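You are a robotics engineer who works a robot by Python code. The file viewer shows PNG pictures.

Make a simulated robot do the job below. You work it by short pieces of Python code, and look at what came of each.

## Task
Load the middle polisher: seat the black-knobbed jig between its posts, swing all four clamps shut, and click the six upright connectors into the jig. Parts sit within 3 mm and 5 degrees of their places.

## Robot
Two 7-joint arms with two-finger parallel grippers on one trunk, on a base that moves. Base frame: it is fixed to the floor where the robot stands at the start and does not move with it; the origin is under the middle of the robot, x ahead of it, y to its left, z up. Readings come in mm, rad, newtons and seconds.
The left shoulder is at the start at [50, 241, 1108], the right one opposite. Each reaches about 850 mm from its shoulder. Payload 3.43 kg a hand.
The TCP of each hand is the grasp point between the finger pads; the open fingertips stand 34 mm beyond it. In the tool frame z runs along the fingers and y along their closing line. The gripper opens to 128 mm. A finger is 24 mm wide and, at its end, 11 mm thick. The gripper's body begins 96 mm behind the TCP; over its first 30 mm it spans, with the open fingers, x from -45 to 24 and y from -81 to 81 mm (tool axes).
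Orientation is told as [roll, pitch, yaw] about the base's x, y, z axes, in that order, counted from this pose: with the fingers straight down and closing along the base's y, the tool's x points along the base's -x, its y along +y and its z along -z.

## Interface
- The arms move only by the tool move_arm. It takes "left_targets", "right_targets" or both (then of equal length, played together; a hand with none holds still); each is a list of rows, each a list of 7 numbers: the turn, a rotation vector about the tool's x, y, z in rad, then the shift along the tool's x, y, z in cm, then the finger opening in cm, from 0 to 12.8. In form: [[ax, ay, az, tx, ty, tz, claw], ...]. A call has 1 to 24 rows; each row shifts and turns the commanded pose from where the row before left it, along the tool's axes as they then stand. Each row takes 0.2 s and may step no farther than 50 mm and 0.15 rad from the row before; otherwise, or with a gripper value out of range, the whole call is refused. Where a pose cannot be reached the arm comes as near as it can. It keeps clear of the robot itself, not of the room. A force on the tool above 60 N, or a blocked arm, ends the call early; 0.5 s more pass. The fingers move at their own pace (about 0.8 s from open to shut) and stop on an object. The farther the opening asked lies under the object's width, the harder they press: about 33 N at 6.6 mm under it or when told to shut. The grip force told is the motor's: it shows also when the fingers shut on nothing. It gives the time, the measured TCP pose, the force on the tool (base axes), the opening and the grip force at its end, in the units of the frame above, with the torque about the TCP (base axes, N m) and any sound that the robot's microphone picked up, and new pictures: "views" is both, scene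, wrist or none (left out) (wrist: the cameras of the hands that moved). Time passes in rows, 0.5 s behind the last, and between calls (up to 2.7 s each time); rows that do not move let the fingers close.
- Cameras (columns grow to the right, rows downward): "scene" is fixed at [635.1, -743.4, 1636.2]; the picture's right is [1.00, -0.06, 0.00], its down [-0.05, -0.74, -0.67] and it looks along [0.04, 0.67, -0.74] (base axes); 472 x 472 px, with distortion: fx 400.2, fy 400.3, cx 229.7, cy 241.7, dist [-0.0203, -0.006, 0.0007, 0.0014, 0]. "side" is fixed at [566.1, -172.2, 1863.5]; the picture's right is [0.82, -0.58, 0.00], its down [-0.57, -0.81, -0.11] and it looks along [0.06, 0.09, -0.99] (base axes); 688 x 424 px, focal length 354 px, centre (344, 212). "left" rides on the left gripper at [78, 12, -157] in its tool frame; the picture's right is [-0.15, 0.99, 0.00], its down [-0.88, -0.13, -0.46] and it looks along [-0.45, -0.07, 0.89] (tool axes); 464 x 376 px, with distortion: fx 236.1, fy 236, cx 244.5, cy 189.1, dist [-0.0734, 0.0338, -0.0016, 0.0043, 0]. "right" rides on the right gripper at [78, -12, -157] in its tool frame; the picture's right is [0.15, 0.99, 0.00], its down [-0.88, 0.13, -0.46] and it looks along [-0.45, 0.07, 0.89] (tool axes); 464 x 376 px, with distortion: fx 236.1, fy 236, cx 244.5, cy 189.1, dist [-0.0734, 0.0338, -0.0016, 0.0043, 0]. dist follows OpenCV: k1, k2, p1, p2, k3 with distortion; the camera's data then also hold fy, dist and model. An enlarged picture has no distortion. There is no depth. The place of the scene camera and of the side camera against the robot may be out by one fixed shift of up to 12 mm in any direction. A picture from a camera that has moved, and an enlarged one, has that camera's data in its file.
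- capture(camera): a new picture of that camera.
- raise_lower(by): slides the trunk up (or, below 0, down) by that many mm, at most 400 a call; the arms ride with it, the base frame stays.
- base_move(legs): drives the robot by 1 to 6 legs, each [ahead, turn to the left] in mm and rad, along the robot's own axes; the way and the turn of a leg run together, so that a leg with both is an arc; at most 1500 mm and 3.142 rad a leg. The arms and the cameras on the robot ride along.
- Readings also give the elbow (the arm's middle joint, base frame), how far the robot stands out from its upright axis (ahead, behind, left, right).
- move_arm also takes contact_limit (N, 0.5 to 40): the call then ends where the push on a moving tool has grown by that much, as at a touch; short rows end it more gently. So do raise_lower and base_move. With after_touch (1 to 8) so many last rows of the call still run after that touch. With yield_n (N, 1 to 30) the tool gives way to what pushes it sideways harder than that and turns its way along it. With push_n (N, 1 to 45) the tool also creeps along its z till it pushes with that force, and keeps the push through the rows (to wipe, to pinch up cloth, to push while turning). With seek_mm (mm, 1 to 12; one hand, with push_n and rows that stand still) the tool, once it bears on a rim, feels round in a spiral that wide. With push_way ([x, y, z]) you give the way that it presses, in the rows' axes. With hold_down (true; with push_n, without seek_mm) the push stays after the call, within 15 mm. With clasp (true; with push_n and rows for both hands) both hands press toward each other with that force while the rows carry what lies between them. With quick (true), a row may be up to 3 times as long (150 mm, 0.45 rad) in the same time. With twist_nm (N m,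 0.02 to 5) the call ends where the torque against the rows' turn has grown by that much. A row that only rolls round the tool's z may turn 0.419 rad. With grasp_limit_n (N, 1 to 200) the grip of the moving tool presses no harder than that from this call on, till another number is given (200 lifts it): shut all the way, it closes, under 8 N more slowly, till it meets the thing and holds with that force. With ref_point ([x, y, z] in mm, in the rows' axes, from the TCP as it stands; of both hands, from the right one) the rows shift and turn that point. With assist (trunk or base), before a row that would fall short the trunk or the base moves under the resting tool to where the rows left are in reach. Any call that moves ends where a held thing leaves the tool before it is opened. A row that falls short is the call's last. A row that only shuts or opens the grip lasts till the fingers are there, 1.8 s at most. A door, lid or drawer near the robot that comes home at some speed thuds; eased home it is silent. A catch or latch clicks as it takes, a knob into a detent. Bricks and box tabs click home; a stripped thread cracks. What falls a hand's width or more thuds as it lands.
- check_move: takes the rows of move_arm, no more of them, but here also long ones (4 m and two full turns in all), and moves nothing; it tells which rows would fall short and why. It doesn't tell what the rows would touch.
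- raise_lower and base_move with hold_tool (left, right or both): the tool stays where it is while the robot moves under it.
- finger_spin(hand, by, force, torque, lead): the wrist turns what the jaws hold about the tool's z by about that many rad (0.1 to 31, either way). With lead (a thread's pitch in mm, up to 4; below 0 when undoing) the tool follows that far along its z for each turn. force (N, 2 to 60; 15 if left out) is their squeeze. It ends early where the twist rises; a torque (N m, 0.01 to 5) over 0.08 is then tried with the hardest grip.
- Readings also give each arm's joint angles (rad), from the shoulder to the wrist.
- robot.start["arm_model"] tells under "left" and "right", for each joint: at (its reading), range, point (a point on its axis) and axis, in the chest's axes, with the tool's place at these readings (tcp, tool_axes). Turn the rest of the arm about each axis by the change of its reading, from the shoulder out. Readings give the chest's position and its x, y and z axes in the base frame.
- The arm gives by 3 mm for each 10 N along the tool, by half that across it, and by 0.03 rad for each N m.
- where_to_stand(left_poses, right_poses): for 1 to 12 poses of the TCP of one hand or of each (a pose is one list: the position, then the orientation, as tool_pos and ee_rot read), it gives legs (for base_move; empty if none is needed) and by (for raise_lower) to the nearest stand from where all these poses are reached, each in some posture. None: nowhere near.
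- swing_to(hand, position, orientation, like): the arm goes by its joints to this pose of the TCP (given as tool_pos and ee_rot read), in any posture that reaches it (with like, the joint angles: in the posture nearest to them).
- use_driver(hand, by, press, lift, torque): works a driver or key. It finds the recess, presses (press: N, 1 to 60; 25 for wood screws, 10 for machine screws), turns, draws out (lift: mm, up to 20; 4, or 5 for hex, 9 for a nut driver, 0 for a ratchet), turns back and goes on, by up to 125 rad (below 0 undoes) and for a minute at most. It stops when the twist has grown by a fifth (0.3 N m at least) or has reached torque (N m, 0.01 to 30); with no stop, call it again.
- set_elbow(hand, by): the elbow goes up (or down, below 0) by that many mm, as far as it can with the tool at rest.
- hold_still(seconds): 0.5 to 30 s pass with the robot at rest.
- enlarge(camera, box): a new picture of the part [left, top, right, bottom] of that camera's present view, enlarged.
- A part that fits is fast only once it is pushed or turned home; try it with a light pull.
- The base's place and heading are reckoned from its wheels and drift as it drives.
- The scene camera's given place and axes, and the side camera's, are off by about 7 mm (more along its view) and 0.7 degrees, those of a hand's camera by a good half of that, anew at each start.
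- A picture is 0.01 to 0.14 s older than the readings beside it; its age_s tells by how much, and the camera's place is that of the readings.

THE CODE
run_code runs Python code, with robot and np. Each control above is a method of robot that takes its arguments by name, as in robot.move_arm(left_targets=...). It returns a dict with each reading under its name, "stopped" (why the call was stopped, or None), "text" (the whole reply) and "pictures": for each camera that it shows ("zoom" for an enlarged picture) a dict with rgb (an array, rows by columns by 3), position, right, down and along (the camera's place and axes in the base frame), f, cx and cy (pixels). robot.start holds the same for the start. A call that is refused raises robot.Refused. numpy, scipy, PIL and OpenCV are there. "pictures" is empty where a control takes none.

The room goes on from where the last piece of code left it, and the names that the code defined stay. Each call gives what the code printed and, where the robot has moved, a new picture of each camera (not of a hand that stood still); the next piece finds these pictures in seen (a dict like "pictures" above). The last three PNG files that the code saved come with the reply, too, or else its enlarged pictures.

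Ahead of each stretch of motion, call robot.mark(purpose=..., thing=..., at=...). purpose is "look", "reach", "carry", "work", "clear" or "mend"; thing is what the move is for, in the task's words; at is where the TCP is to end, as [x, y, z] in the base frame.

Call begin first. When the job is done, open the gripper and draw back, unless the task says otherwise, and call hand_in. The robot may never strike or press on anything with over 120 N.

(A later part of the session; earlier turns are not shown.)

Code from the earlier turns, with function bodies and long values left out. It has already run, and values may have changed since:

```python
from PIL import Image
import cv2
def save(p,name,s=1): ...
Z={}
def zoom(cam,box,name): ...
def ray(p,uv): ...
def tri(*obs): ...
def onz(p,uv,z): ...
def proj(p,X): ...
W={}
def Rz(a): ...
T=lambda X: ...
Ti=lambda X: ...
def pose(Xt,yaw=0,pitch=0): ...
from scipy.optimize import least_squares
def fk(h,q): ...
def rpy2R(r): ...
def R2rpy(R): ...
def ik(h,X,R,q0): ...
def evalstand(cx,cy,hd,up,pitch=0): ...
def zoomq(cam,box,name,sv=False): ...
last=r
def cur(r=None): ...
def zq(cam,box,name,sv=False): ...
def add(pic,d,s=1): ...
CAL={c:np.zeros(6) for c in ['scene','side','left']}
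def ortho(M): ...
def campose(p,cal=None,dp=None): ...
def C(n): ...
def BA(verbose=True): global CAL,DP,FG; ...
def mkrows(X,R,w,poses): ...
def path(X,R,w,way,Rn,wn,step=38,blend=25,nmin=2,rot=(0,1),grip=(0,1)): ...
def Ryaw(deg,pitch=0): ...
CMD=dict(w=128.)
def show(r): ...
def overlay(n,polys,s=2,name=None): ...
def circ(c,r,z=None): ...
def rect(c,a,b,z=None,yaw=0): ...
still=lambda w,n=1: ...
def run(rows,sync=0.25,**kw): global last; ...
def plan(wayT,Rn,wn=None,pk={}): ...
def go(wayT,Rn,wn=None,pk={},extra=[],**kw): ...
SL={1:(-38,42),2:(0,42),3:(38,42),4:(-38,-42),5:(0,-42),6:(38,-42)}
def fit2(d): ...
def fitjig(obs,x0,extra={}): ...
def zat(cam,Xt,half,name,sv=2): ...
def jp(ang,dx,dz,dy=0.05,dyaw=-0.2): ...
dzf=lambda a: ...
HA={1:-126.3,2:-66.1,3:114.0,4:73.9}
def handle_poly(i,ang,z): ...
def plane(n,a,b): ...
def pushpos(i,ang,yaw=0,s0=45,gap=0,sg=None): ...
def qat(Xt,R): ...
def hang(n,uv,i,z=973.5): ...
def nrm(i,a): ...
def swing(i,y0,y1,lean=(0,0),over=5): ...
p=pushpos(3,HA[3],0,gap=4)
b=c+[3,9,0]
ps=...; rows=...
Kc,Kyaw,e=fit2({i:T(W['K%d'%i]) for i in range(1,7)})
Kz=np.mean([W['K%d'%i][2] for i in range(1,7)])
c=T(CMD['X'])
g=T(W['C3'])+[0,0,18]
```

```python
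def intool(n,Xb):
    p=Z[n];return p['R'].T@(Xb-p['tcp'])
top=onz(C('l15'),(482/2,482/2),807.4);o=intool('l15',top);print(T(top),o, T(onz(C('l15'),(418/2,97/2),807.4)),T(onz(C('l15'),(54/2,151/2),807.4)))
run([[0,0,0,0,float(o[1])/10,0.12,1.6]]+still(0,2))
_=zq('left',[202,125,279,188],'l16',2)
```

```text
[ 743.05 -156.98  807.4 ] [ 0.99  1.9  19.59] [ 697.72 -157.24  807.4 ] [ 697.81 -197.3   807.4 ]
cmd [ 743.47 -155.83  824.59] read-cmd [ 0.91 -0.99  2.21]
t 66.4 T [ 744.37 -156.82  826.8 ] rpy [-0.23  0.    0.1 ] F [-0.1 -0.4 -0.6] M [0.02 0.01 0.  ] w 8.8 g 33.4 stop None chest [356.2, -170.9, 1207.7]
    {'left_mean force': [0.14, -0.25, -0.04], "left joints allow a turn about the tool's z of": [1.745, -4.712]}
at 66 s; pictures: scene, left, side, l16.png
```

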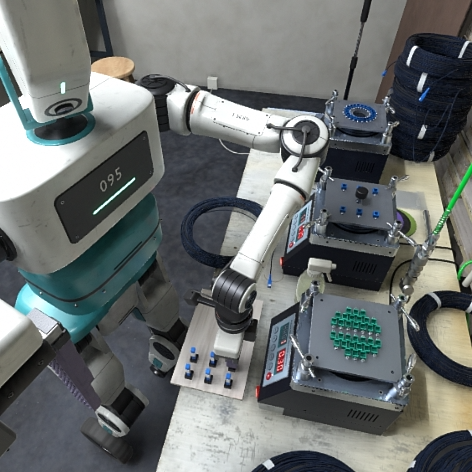

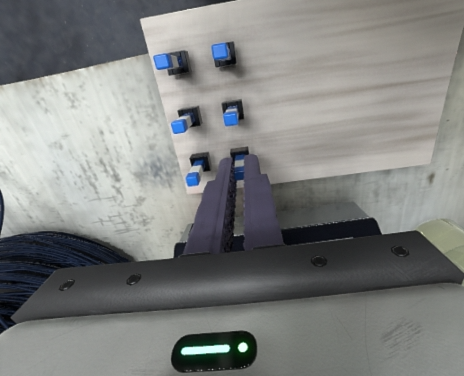

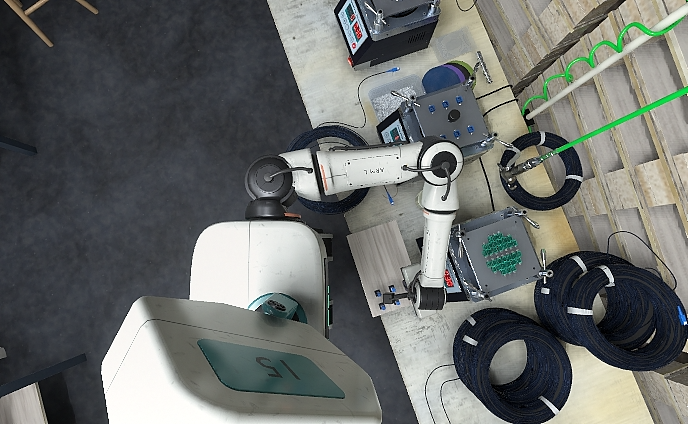

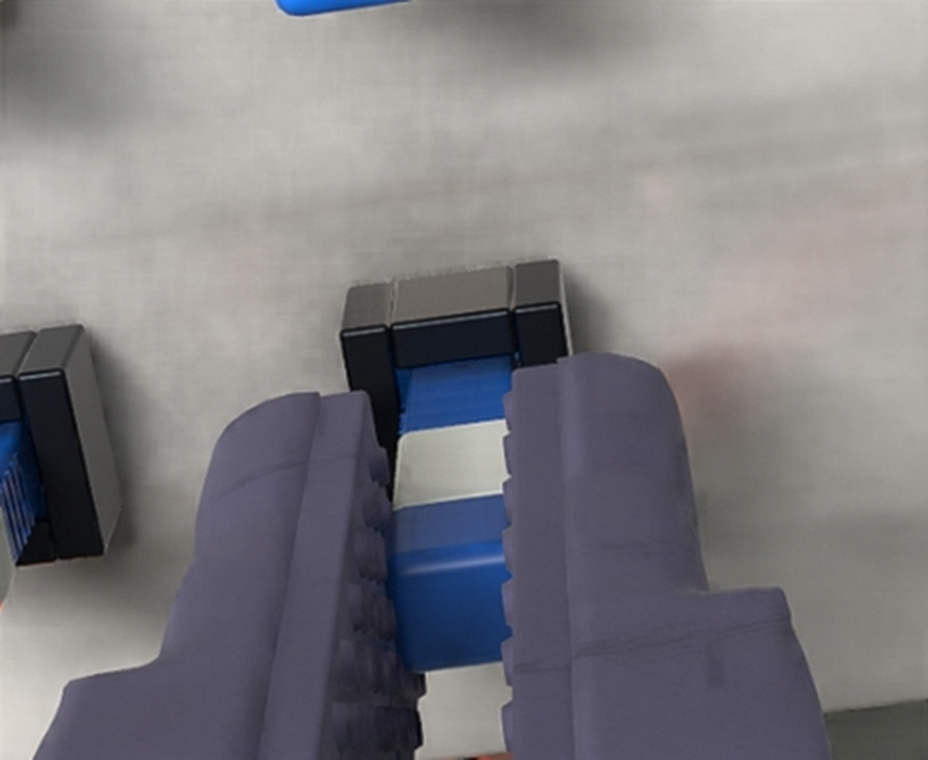

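```python
def Ksock(i): return np.r_[Kc+Rz(np.radians(Kyaw))[:2,:2]@np.array(SL[i],float),Kz]
c=T(CMD['X']);k=Ksock(3)+[1.0,0,0]
robot.mark(purpose="carry",thing="connector 1",at=[float(v) for v in Ti(k+[0,0,62])])
go([c+[0,0,90],[770,20,1075],[k[0]-60,k[1]-50,1105],[k[0],k[1],1098],[k[0],k[1],1053]],Ryaw(Kyaw),0,dict(step=40,blend=20))
_=zq('left',[202,115,279,178],'l17',2)
_=zat('scene',k+[0,0,20],22,'s17',2)
_=zat('side',k+[0,0,20],22,'d17',1.5)
```

```text
cmd [1004.54  274.86 1053.  ] read-cmd [ 1.47 -0.02  1.5 ]
t 71.5 T [1006.    274.84 1054.5 ] rpy [-0.23 -0.06  0.67] F [-0.2  0.2 -0.1] M [-0.03 -0.01 -0.01] w 8.8 g 33.3 stop None chest [354.9, -171.3, 1209.4]
    {"left joints allow a turn about the tool's z of": [0.175, -5.76]}
at 71 s; pictures: scene, left, side, l17.png, s17.png, d17.png
```

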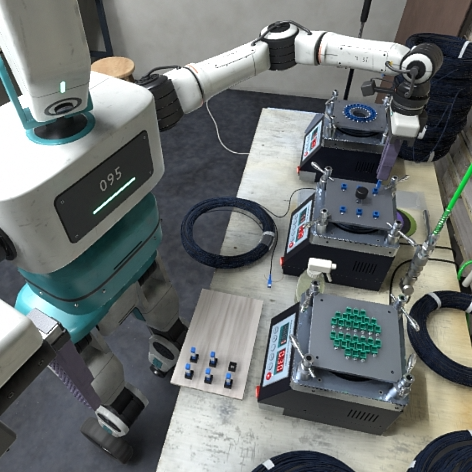

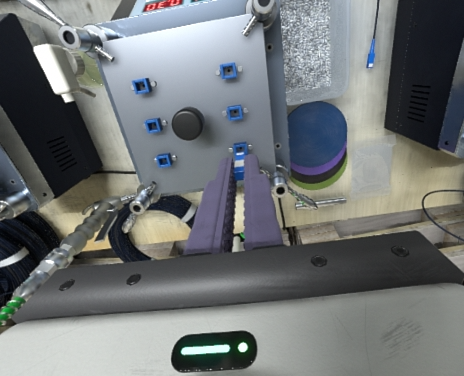

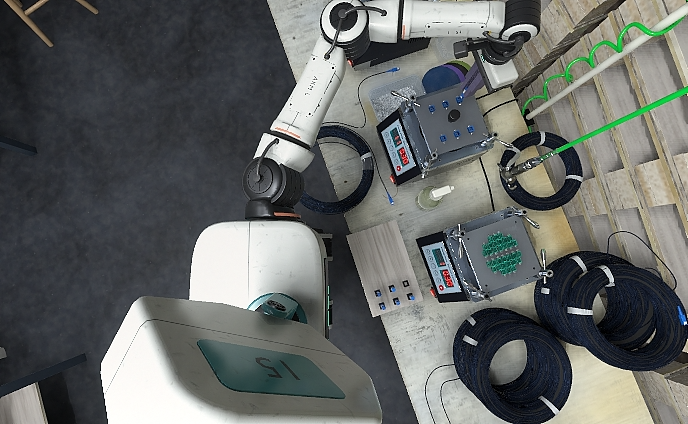

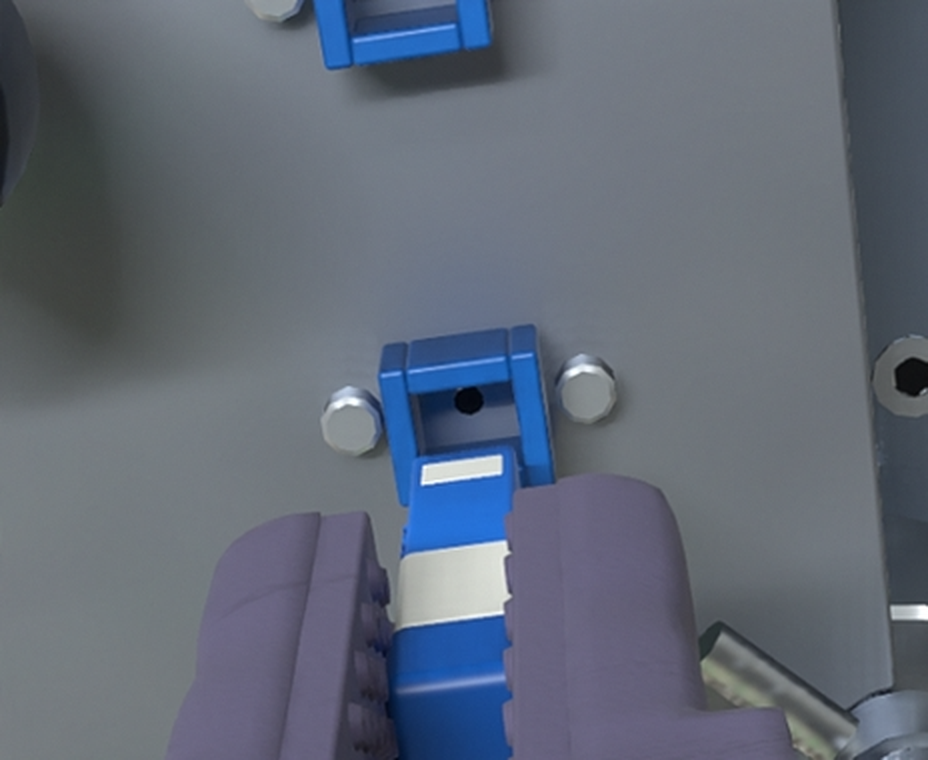

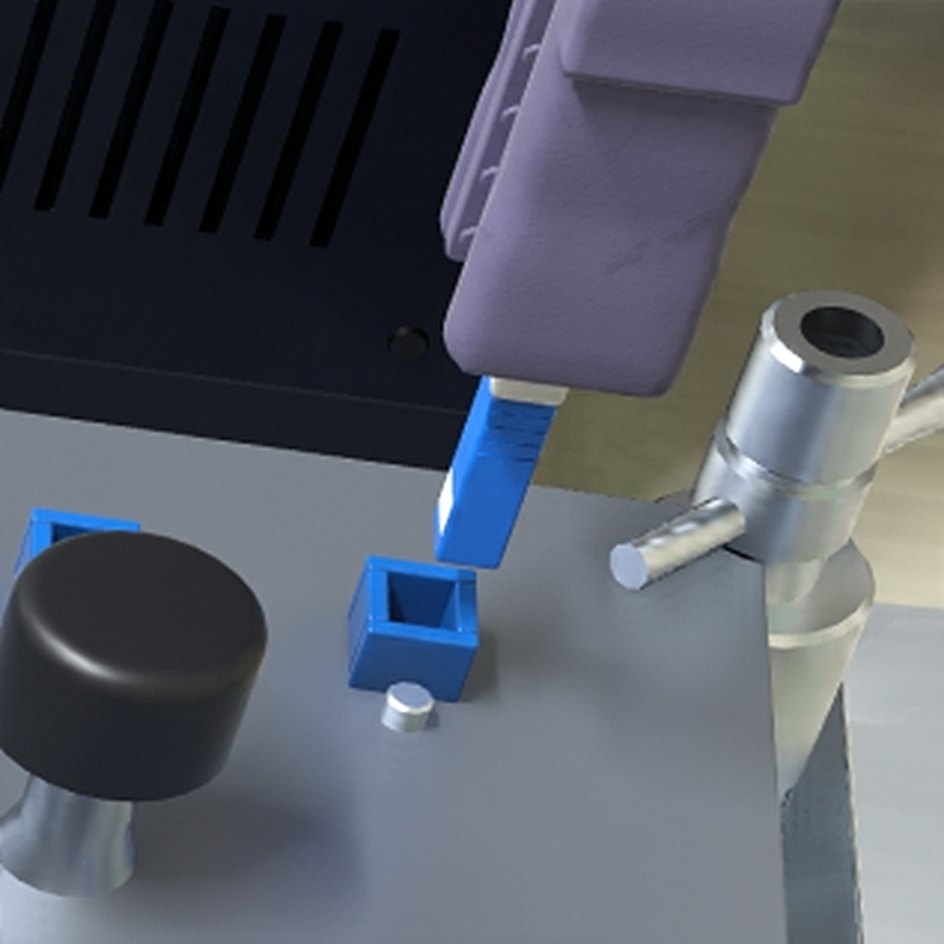

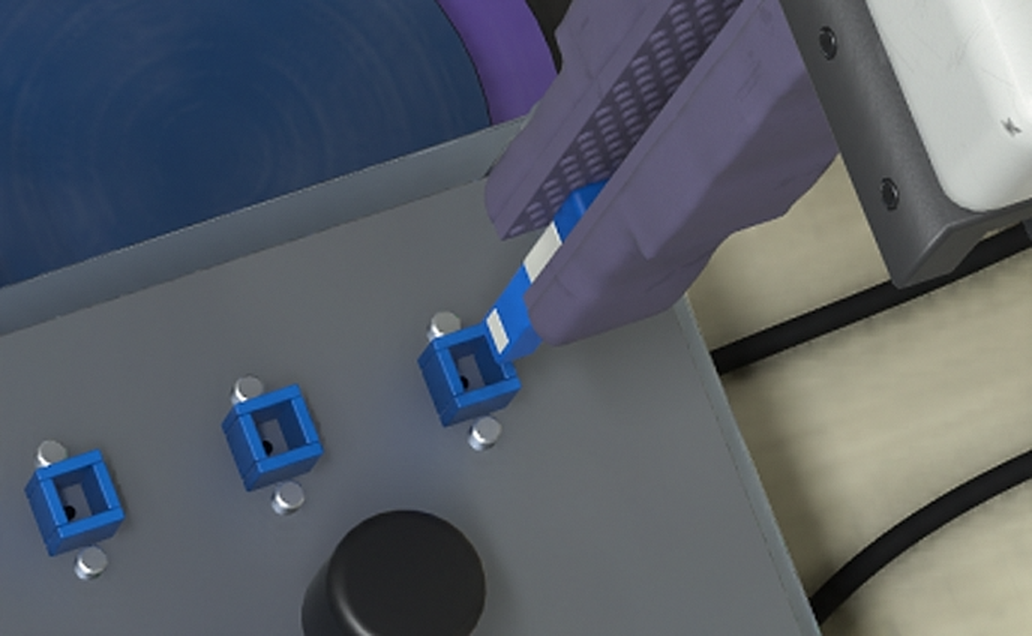

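```python
def rel(i,ln,l_sock,l_con,sn,s_sock,s_con):
    k=Ksock(i);Q=Rz(np.radians(Kyaw));pl,psn=C(ln),C(sn)
    P=lambda p,v:proj(p,Ti(k+v))[0]*2
    def f(d):
        return np.r_[P(pl,d+Q@[-3.65,0,0])-P(pl,Q@[-3.85,0,0])-(np.array(l_con)-l_sock),P(psn,d+Q@[0,-4.4,0])-P(psn,0*d)-(np.array(s_con)-s_sock)]
    s=least_squares(f,[0,0,8.]);print('tip-socket',s.x,'res',s.fun,'tip in tool',intool(ln,Ti(k+s.x)),'sock px err',P(pl,Q@[-3.85,0,0])-l_sock,P(psn,np.zeros(3))-s_sock);return s.x
d=rel(3,'l17',(464,386.5),(464,451),'s17',(422.75,596.5),(468,565.5))
k=Ksock(3)
def conn_poly(b): return [rect(b,7.3,8.8,yaw=Kyaw),rect(b+[0,0,22],7.3,8.8,yaw=Kyaw),rect(b+[0,0,49],9,10,yaw=Kyaw)]
polys=conn_poly(k+d)+[rect(k,12.4,13.8,yaw=Kyaw)]
overlay('s17',polys);overlay('l17',polys);_=overlay('d17',polys)
```

```text
tip-socket [ 2.54 -0.22  9.11] res [-0.01 -0.08  0.11 -0.01] tip in tool [-0.    0.08 69.78] sock px err [ 1.22 -0.72] [-2.15 -0.3 ]
at 71 s; pictures: s17.png, l17.png, d17.png
```

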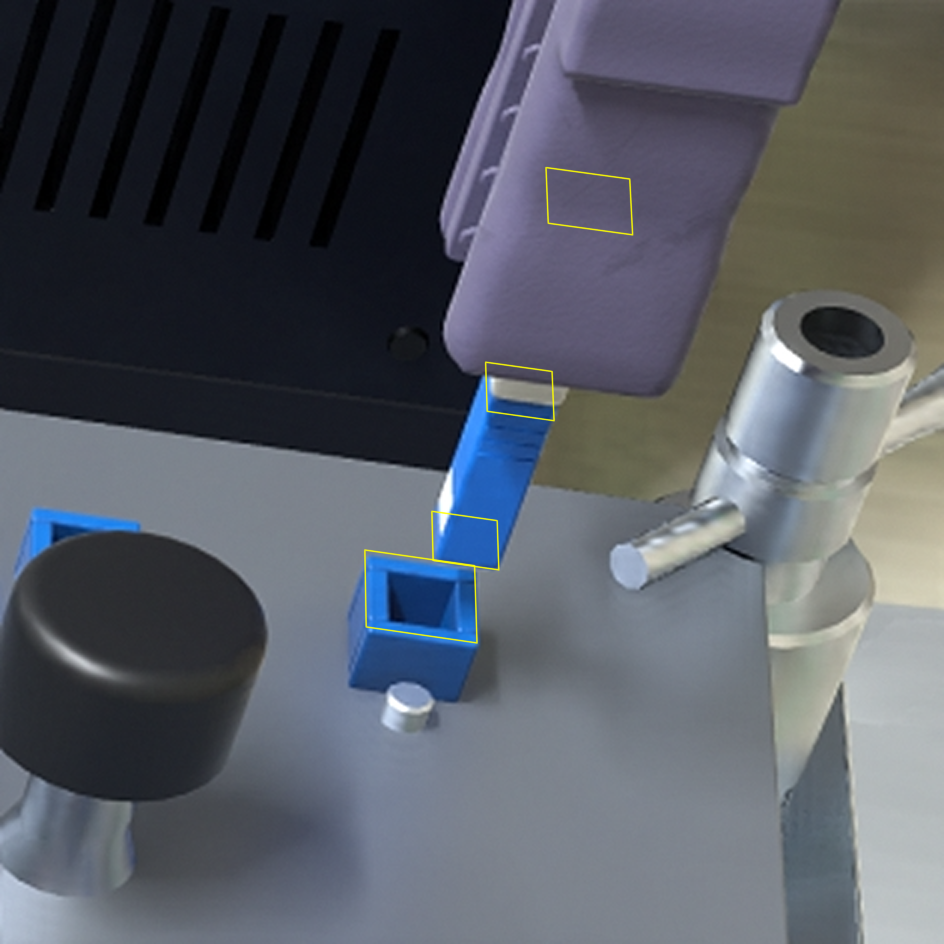

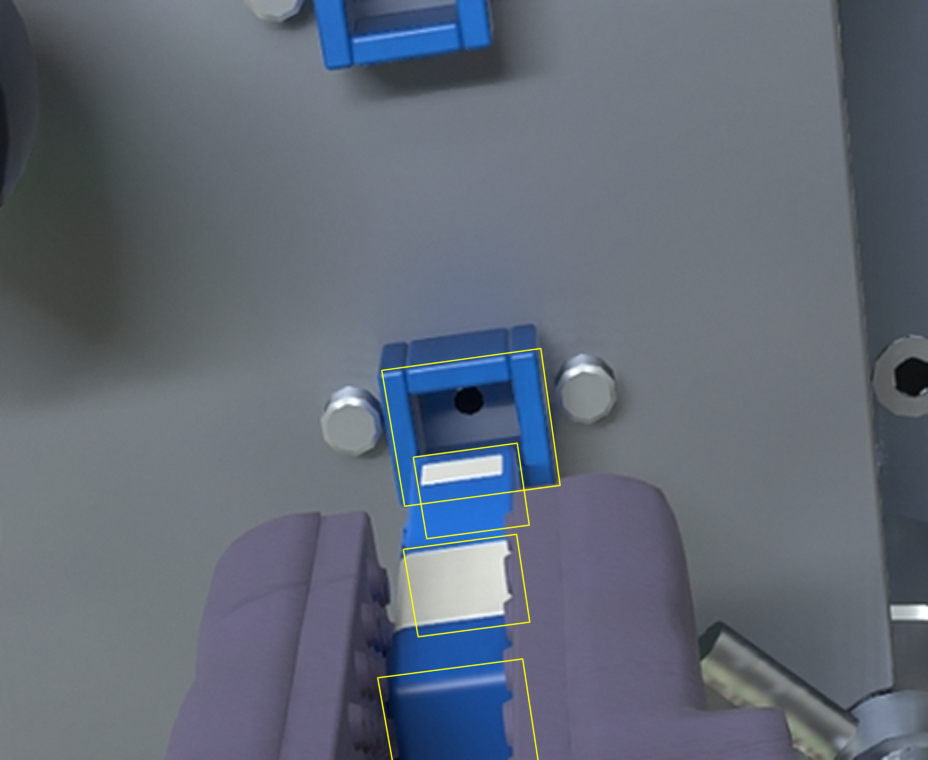

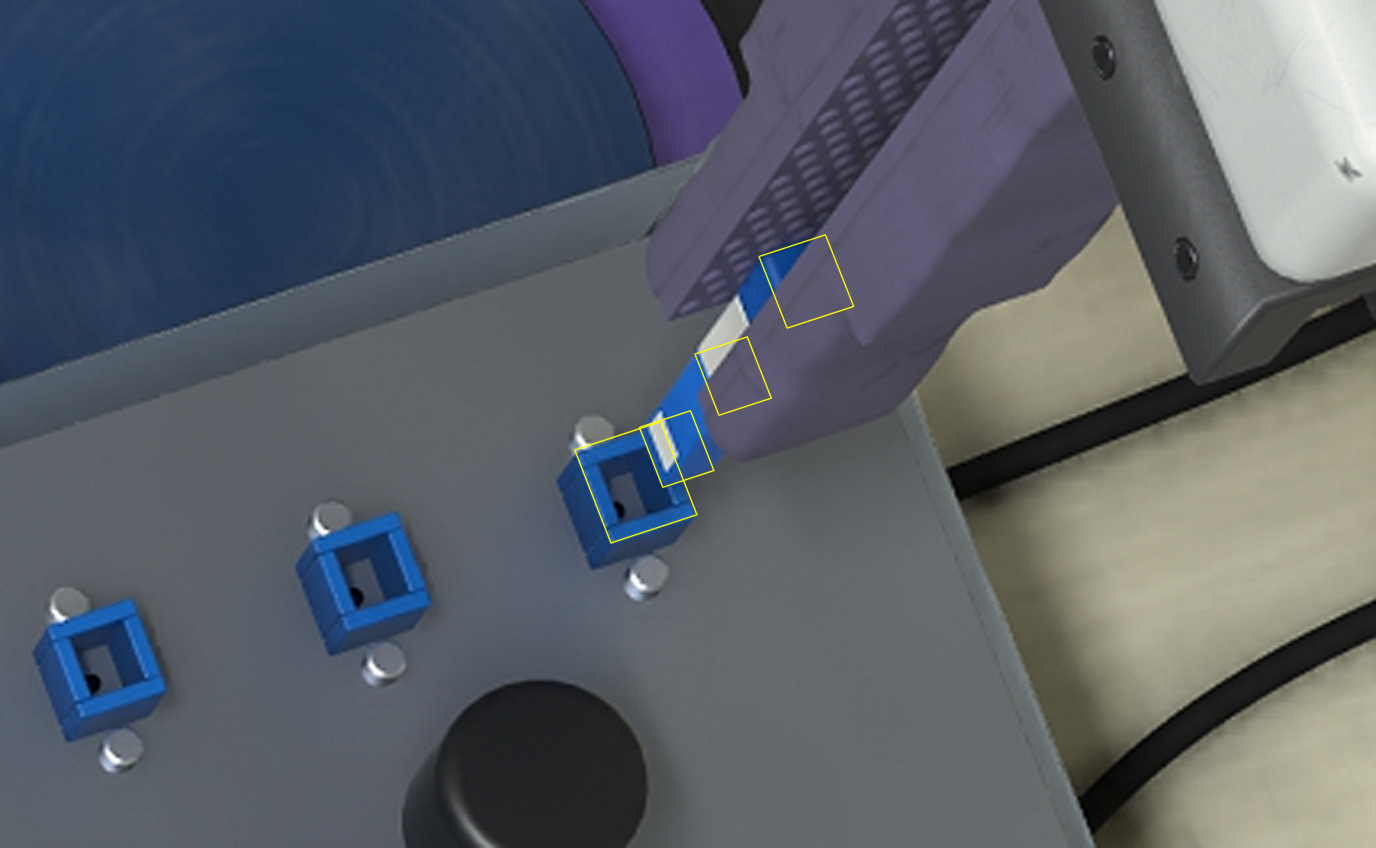

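```python
def nudge(dT,n=2,**kw):
    v=CMD['R'].T@Ti(dT)/10/n
    return run([[0,0,0,*map(float,v),CMD['w']/10]]*n,**kw)
nudge([-d[0],-d[1],-(d[2]-2)],3)
_=zq('left',[202,115,279,178],'l18',2)
_=zat('scene',k+[1,0,20],22,'s18',2)
```

```text
cmd [1002.36  275.07 1046.27] read-cmd [ 0.48  0.89 -0.17]
t 72.5 T [1002.84  275.96 1046.1 ] rpy [-0.34 -0.17  0.67] F [-0.3  0.1 -0.3] M [ 0.05  0.01 -0.03] w 8.8 g 32.9 stop None chest [354.9, -171.3, 1209.4]
    {"left joints allow a turn about the tool's z of": [0.175, -5.76]}
at 72 s; pictures: scene, left, side, l18.png, s18.png
```

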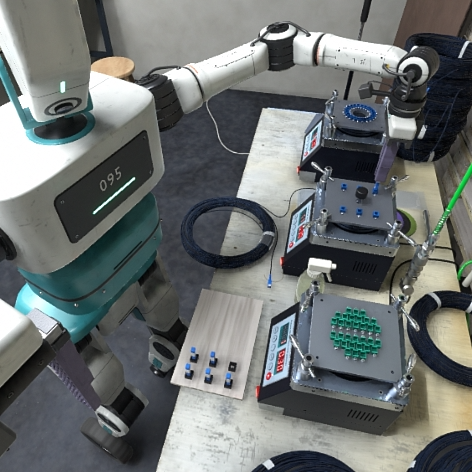

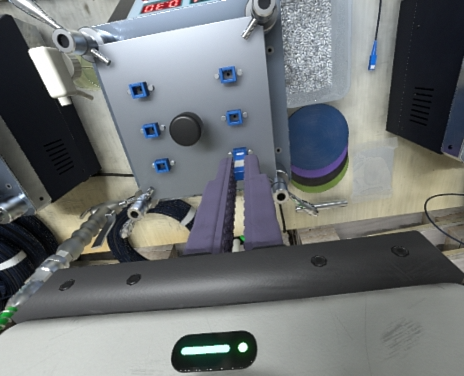

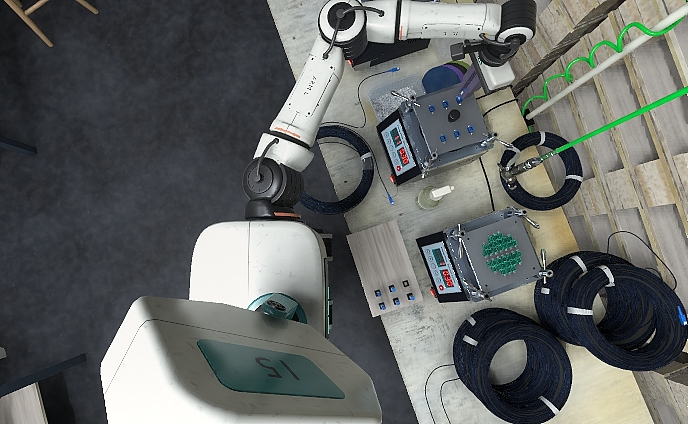

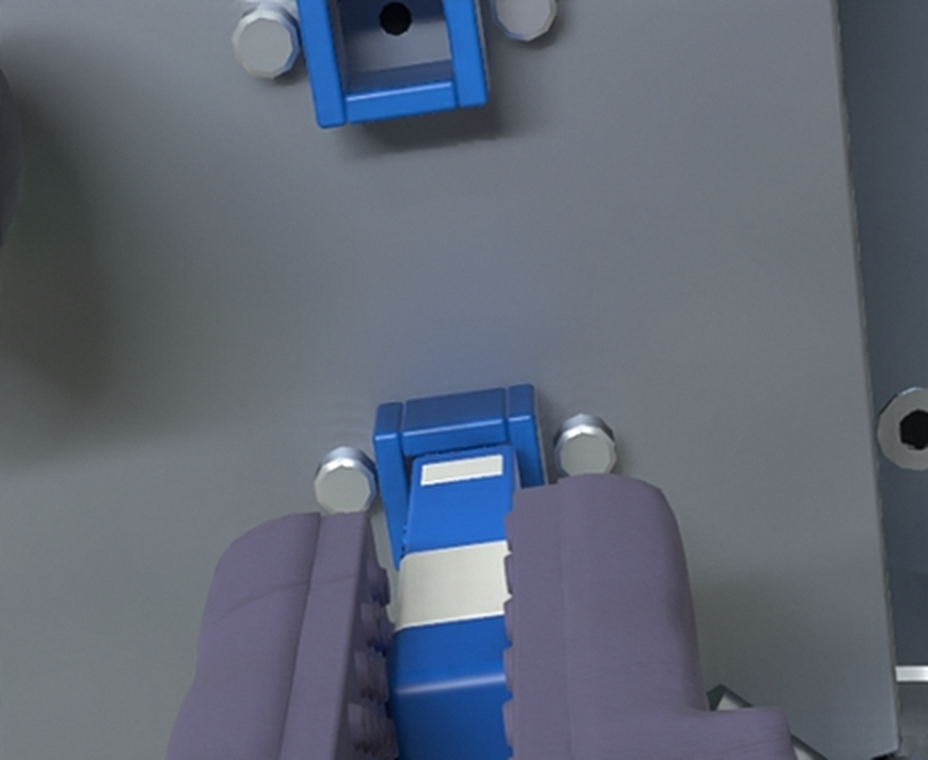

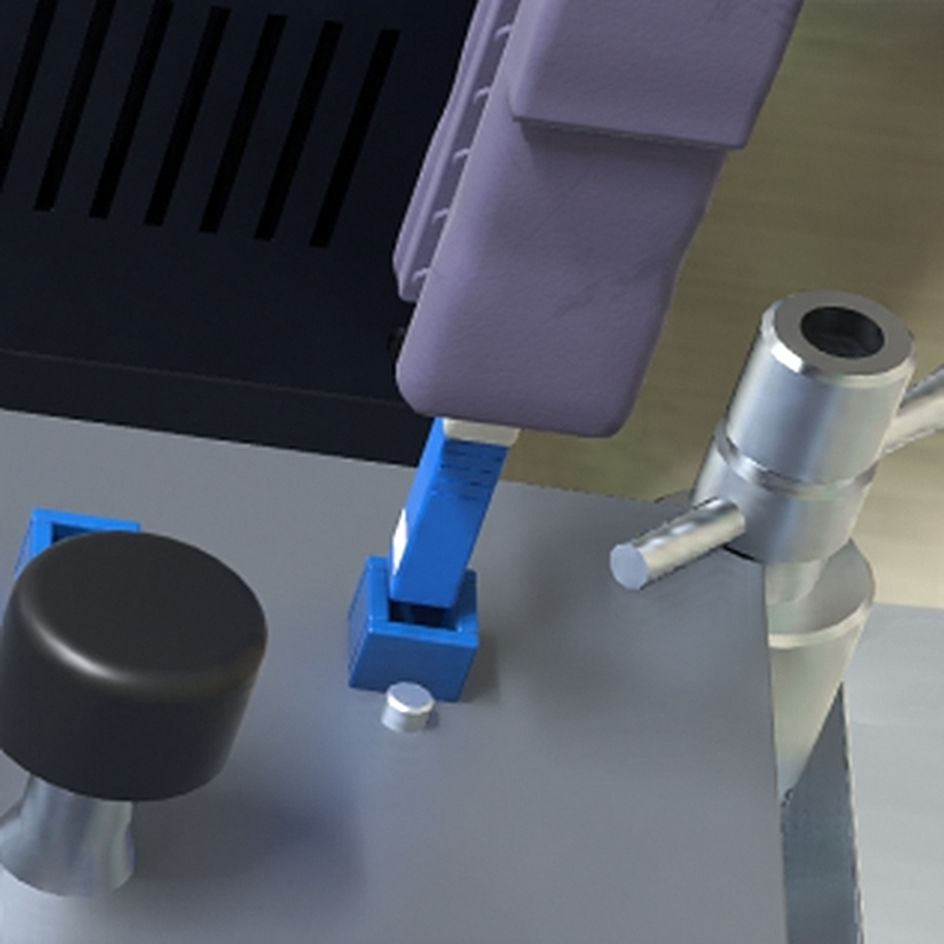

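```python
d=rel(3,'l18',(458,450),(464,451),'s18',(422.75,596.5),(422,604))
def rowsT(L): return [[0,0,0,*map(float,CMD['R'].T@Ti(v)/10),CMD['w']/10] for v in L]
run(rowsT([[-d[0],-d[1],-0.3],[0,0,-0.7]]+[[0,0,-1.0]]*3+[[0,0,-1.5]]*5),contact_limit=4)
_=zq('left',[202,115,279,178],'l19',2)
_=zat('scene',k+[1,0,20],22,'s19',2)
```

```text
tip-socket [-0.68  0.62  1.94] res [ 0.02  0.1  -0.14  0.01] tip in tool [ 0.19 -0.07 68.54] sock px err [-1.24  1.87] [-2.15 -0.3 ]
cmd [1003.16  274.67 1034.73] read-cmd [1.14 1.63 9.07]
t 74.5 T [1004.3  276.3 1043.8] rpy [-0.34 -0.17  0.67] F [-0.1  0.3  0. ] M [ 0.02 -0.03  0.  ] w 8.8 g 33.0 stop stopped in row 7 (left hand): the force on the tool changed by as much as was asked; the commanded pose now lies on the row's line, as far along as the tool got chest [355.0, -171.2, 1209.4]
    {"left joints allow a turn about the tool's z of": [0.175, -5.76], 'stopped in row 7 (left hand)': "the force on the tool changed by as much as was asked; the commanded pose now lies on the row's line, as far along as the tool got"}
at 74 s; pictures: scene, left, side, l19.png, s19.png
```

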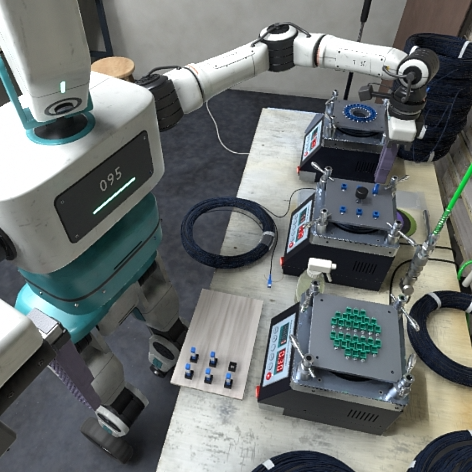

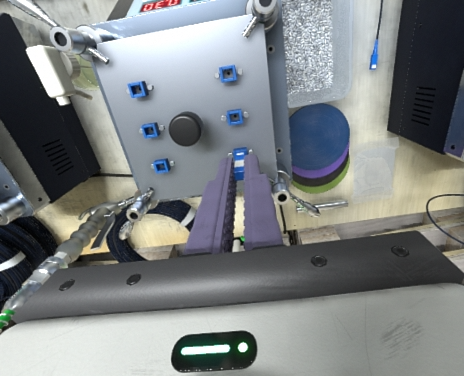

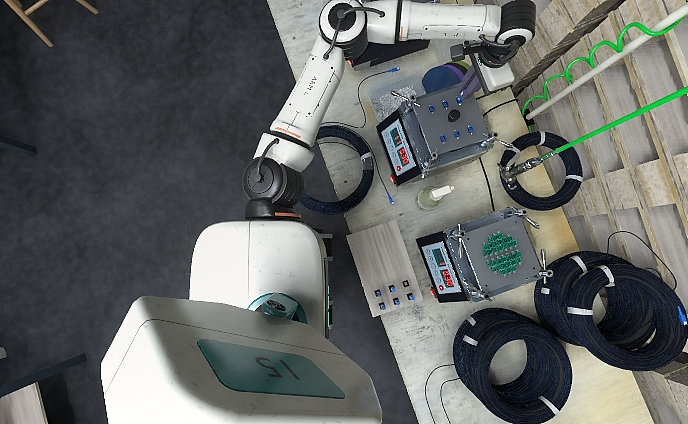

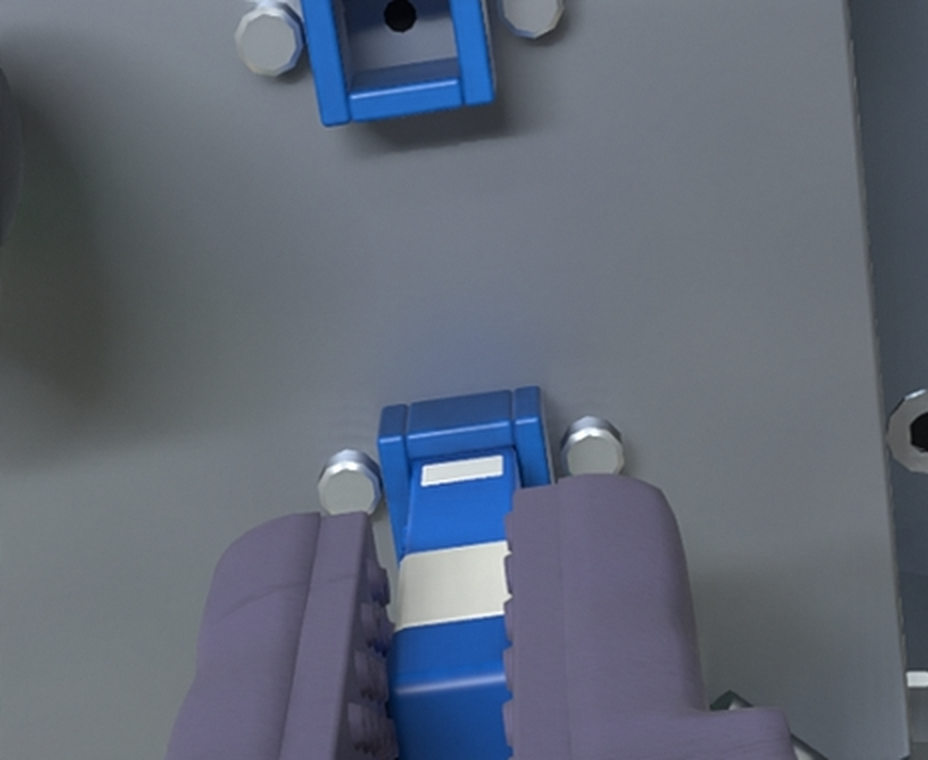

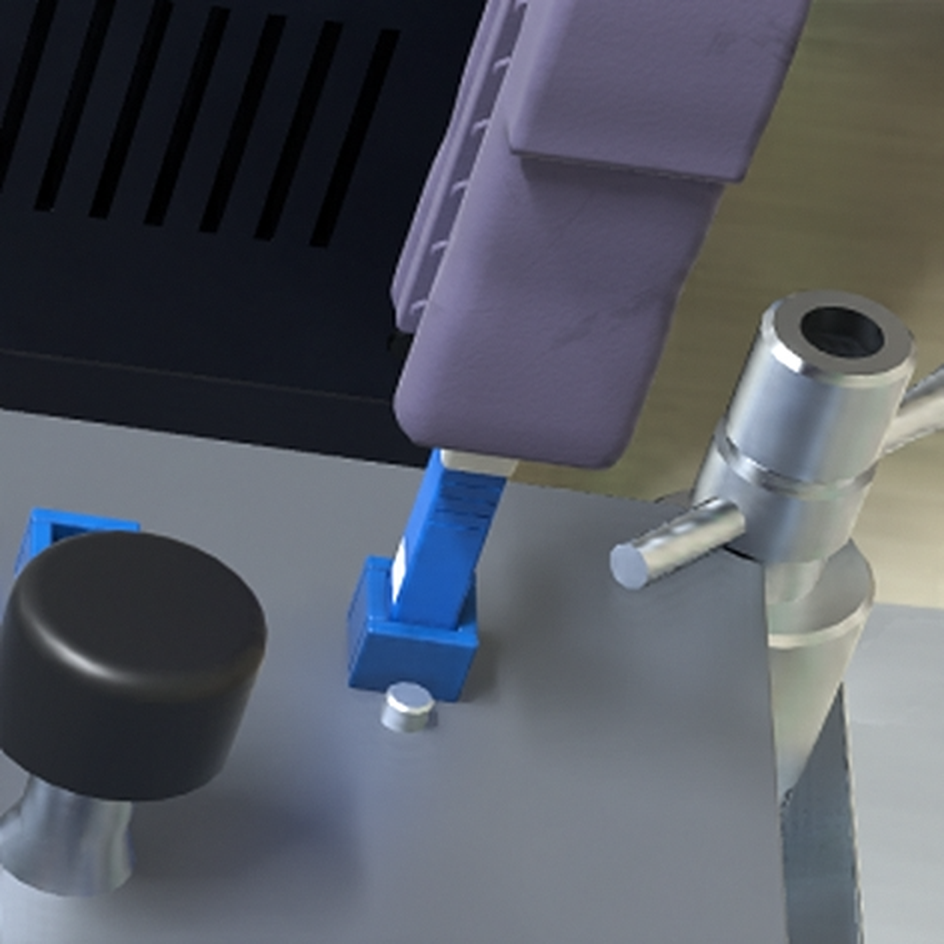

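```python
def shift(a,b,box,m=60):
    A=cv2.cvtColor(np.array(Z[a]['rgb']),cv2.COLOR_RGB2GRAY).astype(np.float32);B=cv2.cvtColor(np.array(Z[b]['rgb']),cv2.COLOR_RGB2GRAY).astype(np.float32)
    x0,y0,x1,y1=[int(v/2) for v in box];r=cv2.matchTemplate(B,A[y0:y1,x0:x1],cv2.TM_CCOEFF_NORMED);y,x=np.unravel_index(r.argmax(),r.shape)
    sp=lambda a,b,c:0.5*(a-c)/(a-2*b+c)
    return 2*np.array([x+sp(*r[y,x-1:x+2])-x0,y+sp(*r[y-1:y+2,x])-y0]),float(r.max())
ds,q=shift('s18','s19',(380,330,660,470));dl,q2=shift('l18','l19',(360,370,630,440));print(ds,q,dl,q2)
d=rel(3,'l19',np.array((458,450))+dl,(464,451),'s19',(422.75,596.5),np.array((422,604))+ds)
def crop(n,box,s=4):
    return cv2.resize(np.array(Z[n]['rgb'])[int(box[1]/2):int(box[3]/2),int(box[0]/2):int(box[2]/2)],None,fx=s,fy=s,interpolation=cv2.INTER_CUBIC)
zat('side',k+[0,0,10],18,'d19',1.5)
Image.fromarray(np.hstack([crop('s19',(320,480,540,720),6),crop('l19',(350,350,570,590),6)])).save('c.png')
```

```text
[-1.94 30.31] 0.7439174056053162 [7.04 2.33] 0.966922402381897
tip-socket [ 0.2  -0.2  -1.78] res [-0.1  -0.63  0.83 -0.06] tip in tool [ 0.79 -1.22 69.97] sock px err [-15.46  -7.77] [-2.15 -0.3 ]
at 74 s; pictures: d19.png, c.png
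```

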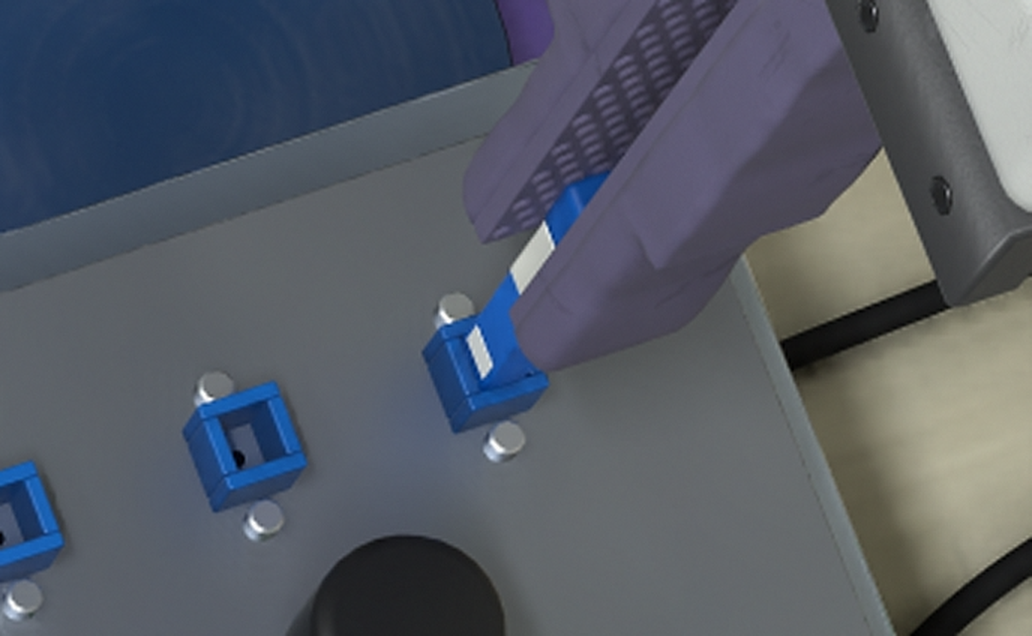

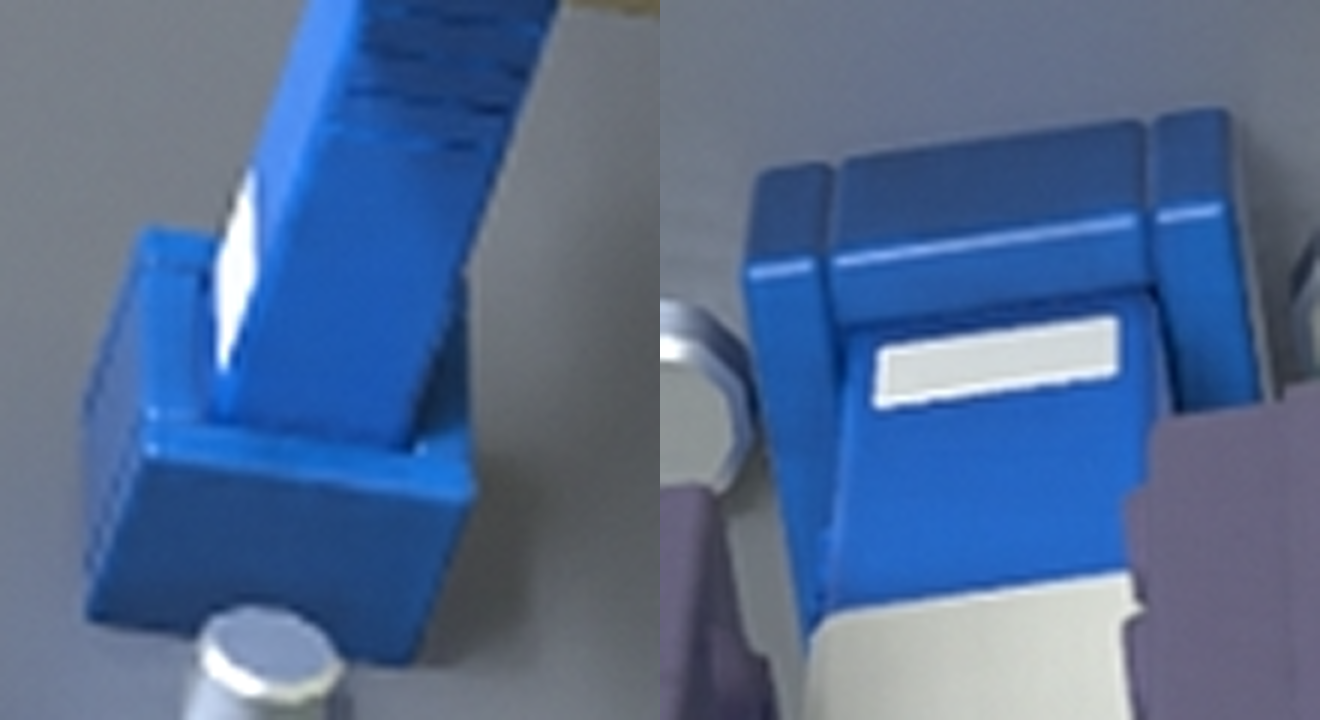

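```python
robot.mark(purpose="work",thing="connector 1",at=[float(v) for v in Ti(k+[0,0,60])])
r=run(still(0,8),push_n=16);print(r['text'])
_=zq('left',[202,115,279,178],'l20',2)
_=zat('scene',k+[1,0,20],22,'s20',2)
```

```text
cmd [1004.3  276.3 1043.8] read-cmd [-1.2  -2.25 -2.6 ]
t 76.2 T [1003.11  274.05 1041.2 ] rpy [-0.06 -0.46  0.61] F [-0.9  2.6 15.5] M [ 0.16  0.04 -0.01] w 8.8 g 32.8 stop None chest [354.1, -171.3, 1208.6]
    {'left_mean force': [0.01, 1.92, 12.95], "left joints allow a turn about the tool's z of": [0.175, -5.585]}
time_s: 76.2
left_tool_pos: [1039.4, -31.2, 1041.2]
left_ee_rot: [-0.001, -0.008, -0.286]
left_contact_force: [-0.1, 2.8, 15.5]
left_mean force: [0.01, 1.92, 12.95]
left_moment: [0.16, -0.01, -0.01]
left_gripper_width: 8.8
left_finger_force: 32.8
left_joint angles: [1.881, 1.166, -1.799, 1.29, -1.471, 1.651, -2.712]
left_elbow: [802.4, 149.1, 1246.9]
right_tool_pos: [468.7, -666.5, 1281.1]
right_ee_rot: [0.002, -0.001, -0.6]
right_contact_force: [-0.3, -0.2, -0.2]
right_mean force: [0.02, 0.08, -0.04]
right_moment: [0.01, 0.03, -0.02]
right_gripper_width: 127.9
right_finger_force: 0.1
right_joint angles: [-0.183, 2.358, 0.606, 1.576, -0.766, 1.813, -2.707]
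right_elbow: [189.4, -602.9, 1431.7]
left joints allow a turn about the tool's z of: [0.175, -5.585]
trunk travel left (down, up): [-380.0, 21.0]
robot x, y, heading: [352.8, -176.7, -0.605]
stands out: [531.0, 280.0, 577.0, 526.0]
chest position: [354.1, -171.3, 1208.6]
chest axes: [[0.8247, -0.5656, 0.0014], [0.5656, 0.8247, 0.0011], [-0.0018, -0.0001, 1.0]]
at 76 s; pictures: scene, side, l20.png, s20.png
```

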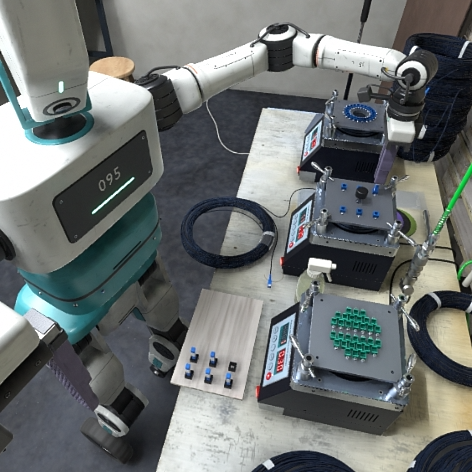

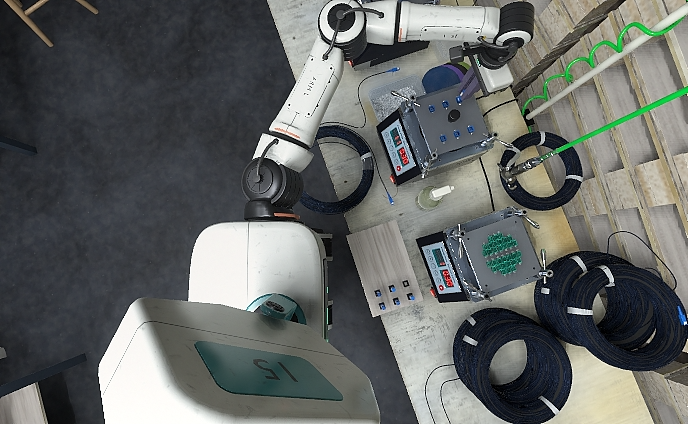

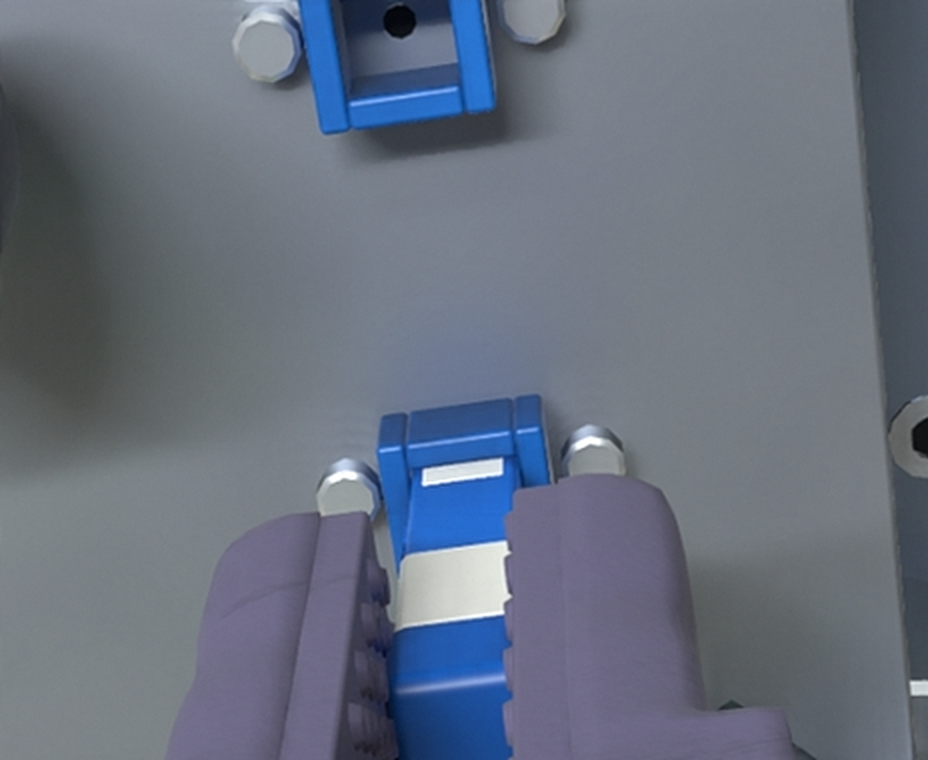

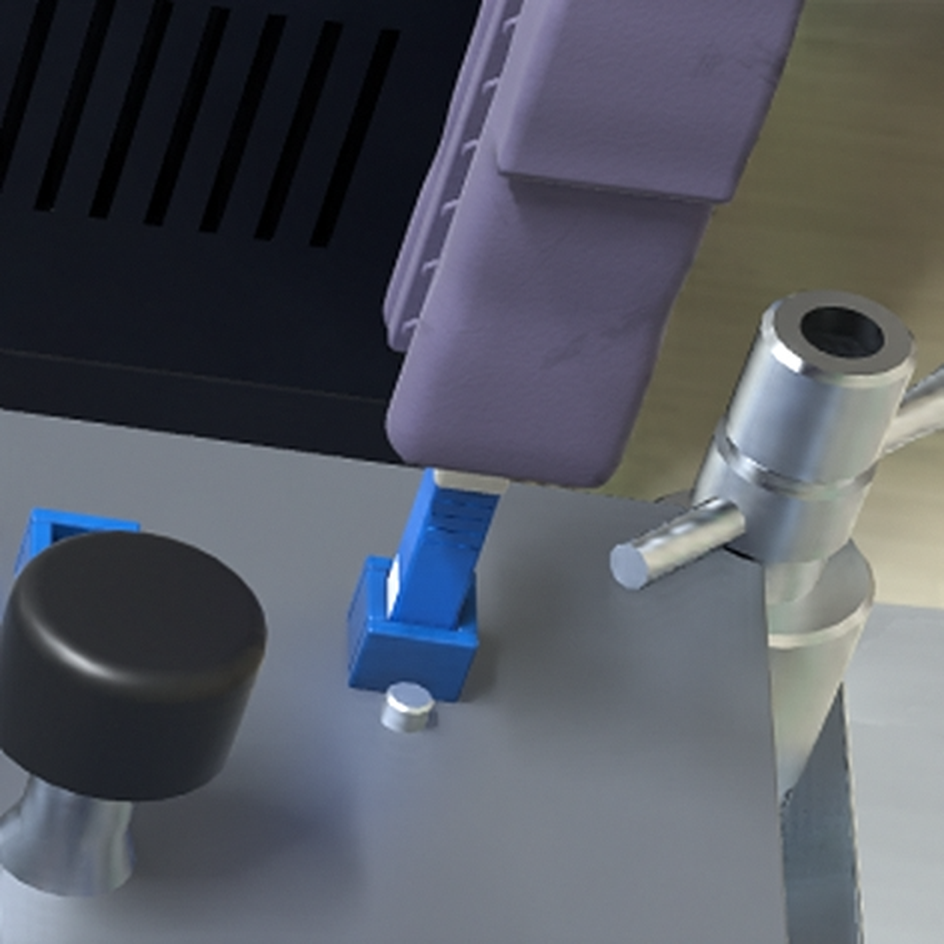

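```python
def axisz(n,uv,k,off=(0,0)):
    s=least_squares(lambda z:proj(C(n),Ti(k+[0,0,z[0]]))[0]*2-off-uv,[-8.]);return s.x,s.fun
print(axisz('l17',(468,401),k,(1.22,-0.72)))
print(axisz('d19',np.array((238,458))/0.75,Ksock(2),proj(C('d19'),Ti(Ksock(2)))[0]*2-np.array((251.5,433.5))/0.75))
print(axisz('s17',(350,686),k+[-6.2,-6.8,0],(-2.15,-0.3)))
ds2,q=shift('s19','s20',(380,360,660,500));dl2,q2=shift('l19','l20',(360,370,630,440));print(ds2,q,dl2,q2)
d=rel(3,'l20',np.array((458,450))+dl+dl2,(464,452.5),'s20',(422.75,596.5),np.array((422,604))+ds+ds2)
```

```text
(array([-7.97]), array([4.04, 0.21]))
(array([-8.14]), array([-3.25, -2.27]))
(array([-8.97]), array([-3.2 , -1.14]))
[-8.08 17.7 ] 0.780692994594574 [0.47 9.35] 0.9698781371116638
tip-socket [ 0.26 -0.28 -4.37] res [-0.43 -2.44  3.24 -0.27] tip in tool [-0.13  0.58 69.96] sock px err [7.76 0.24] [-2.15 -0.3 ]
at 76 s; pictures: none, as the robot has not moved
```

```python
r=run(rowsT([[0,0.3,0]])+still(0,7),push_n=28)
_=zq('left',[202,115,279,178],'l21',2)
_=zat('scene',k+[1,0,20],22,'s21',2)
```

```text
cmd [1003.11  274.35 1041.2 ] read-cmd [-0.51  0.69 -6.5 ]
t 78.0 T [1002.59  275.05 1034.7 ] rpy [-0.06 -0.86  0.61] F [-2.4  4.  28. ] M [0.2  0.14 0.01] w 8.8 g 33.0 stop None chest [352.7, -171.4, 1209.0]
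    {'left_mean force': [-0.61, 3.19, 24.27], "left joints allow a turn about the tool's z of": [0.175, -5.585], 'heard': 'snap'}
at 78 s; pictures: scene, left, side, l21.png, s21.png
```

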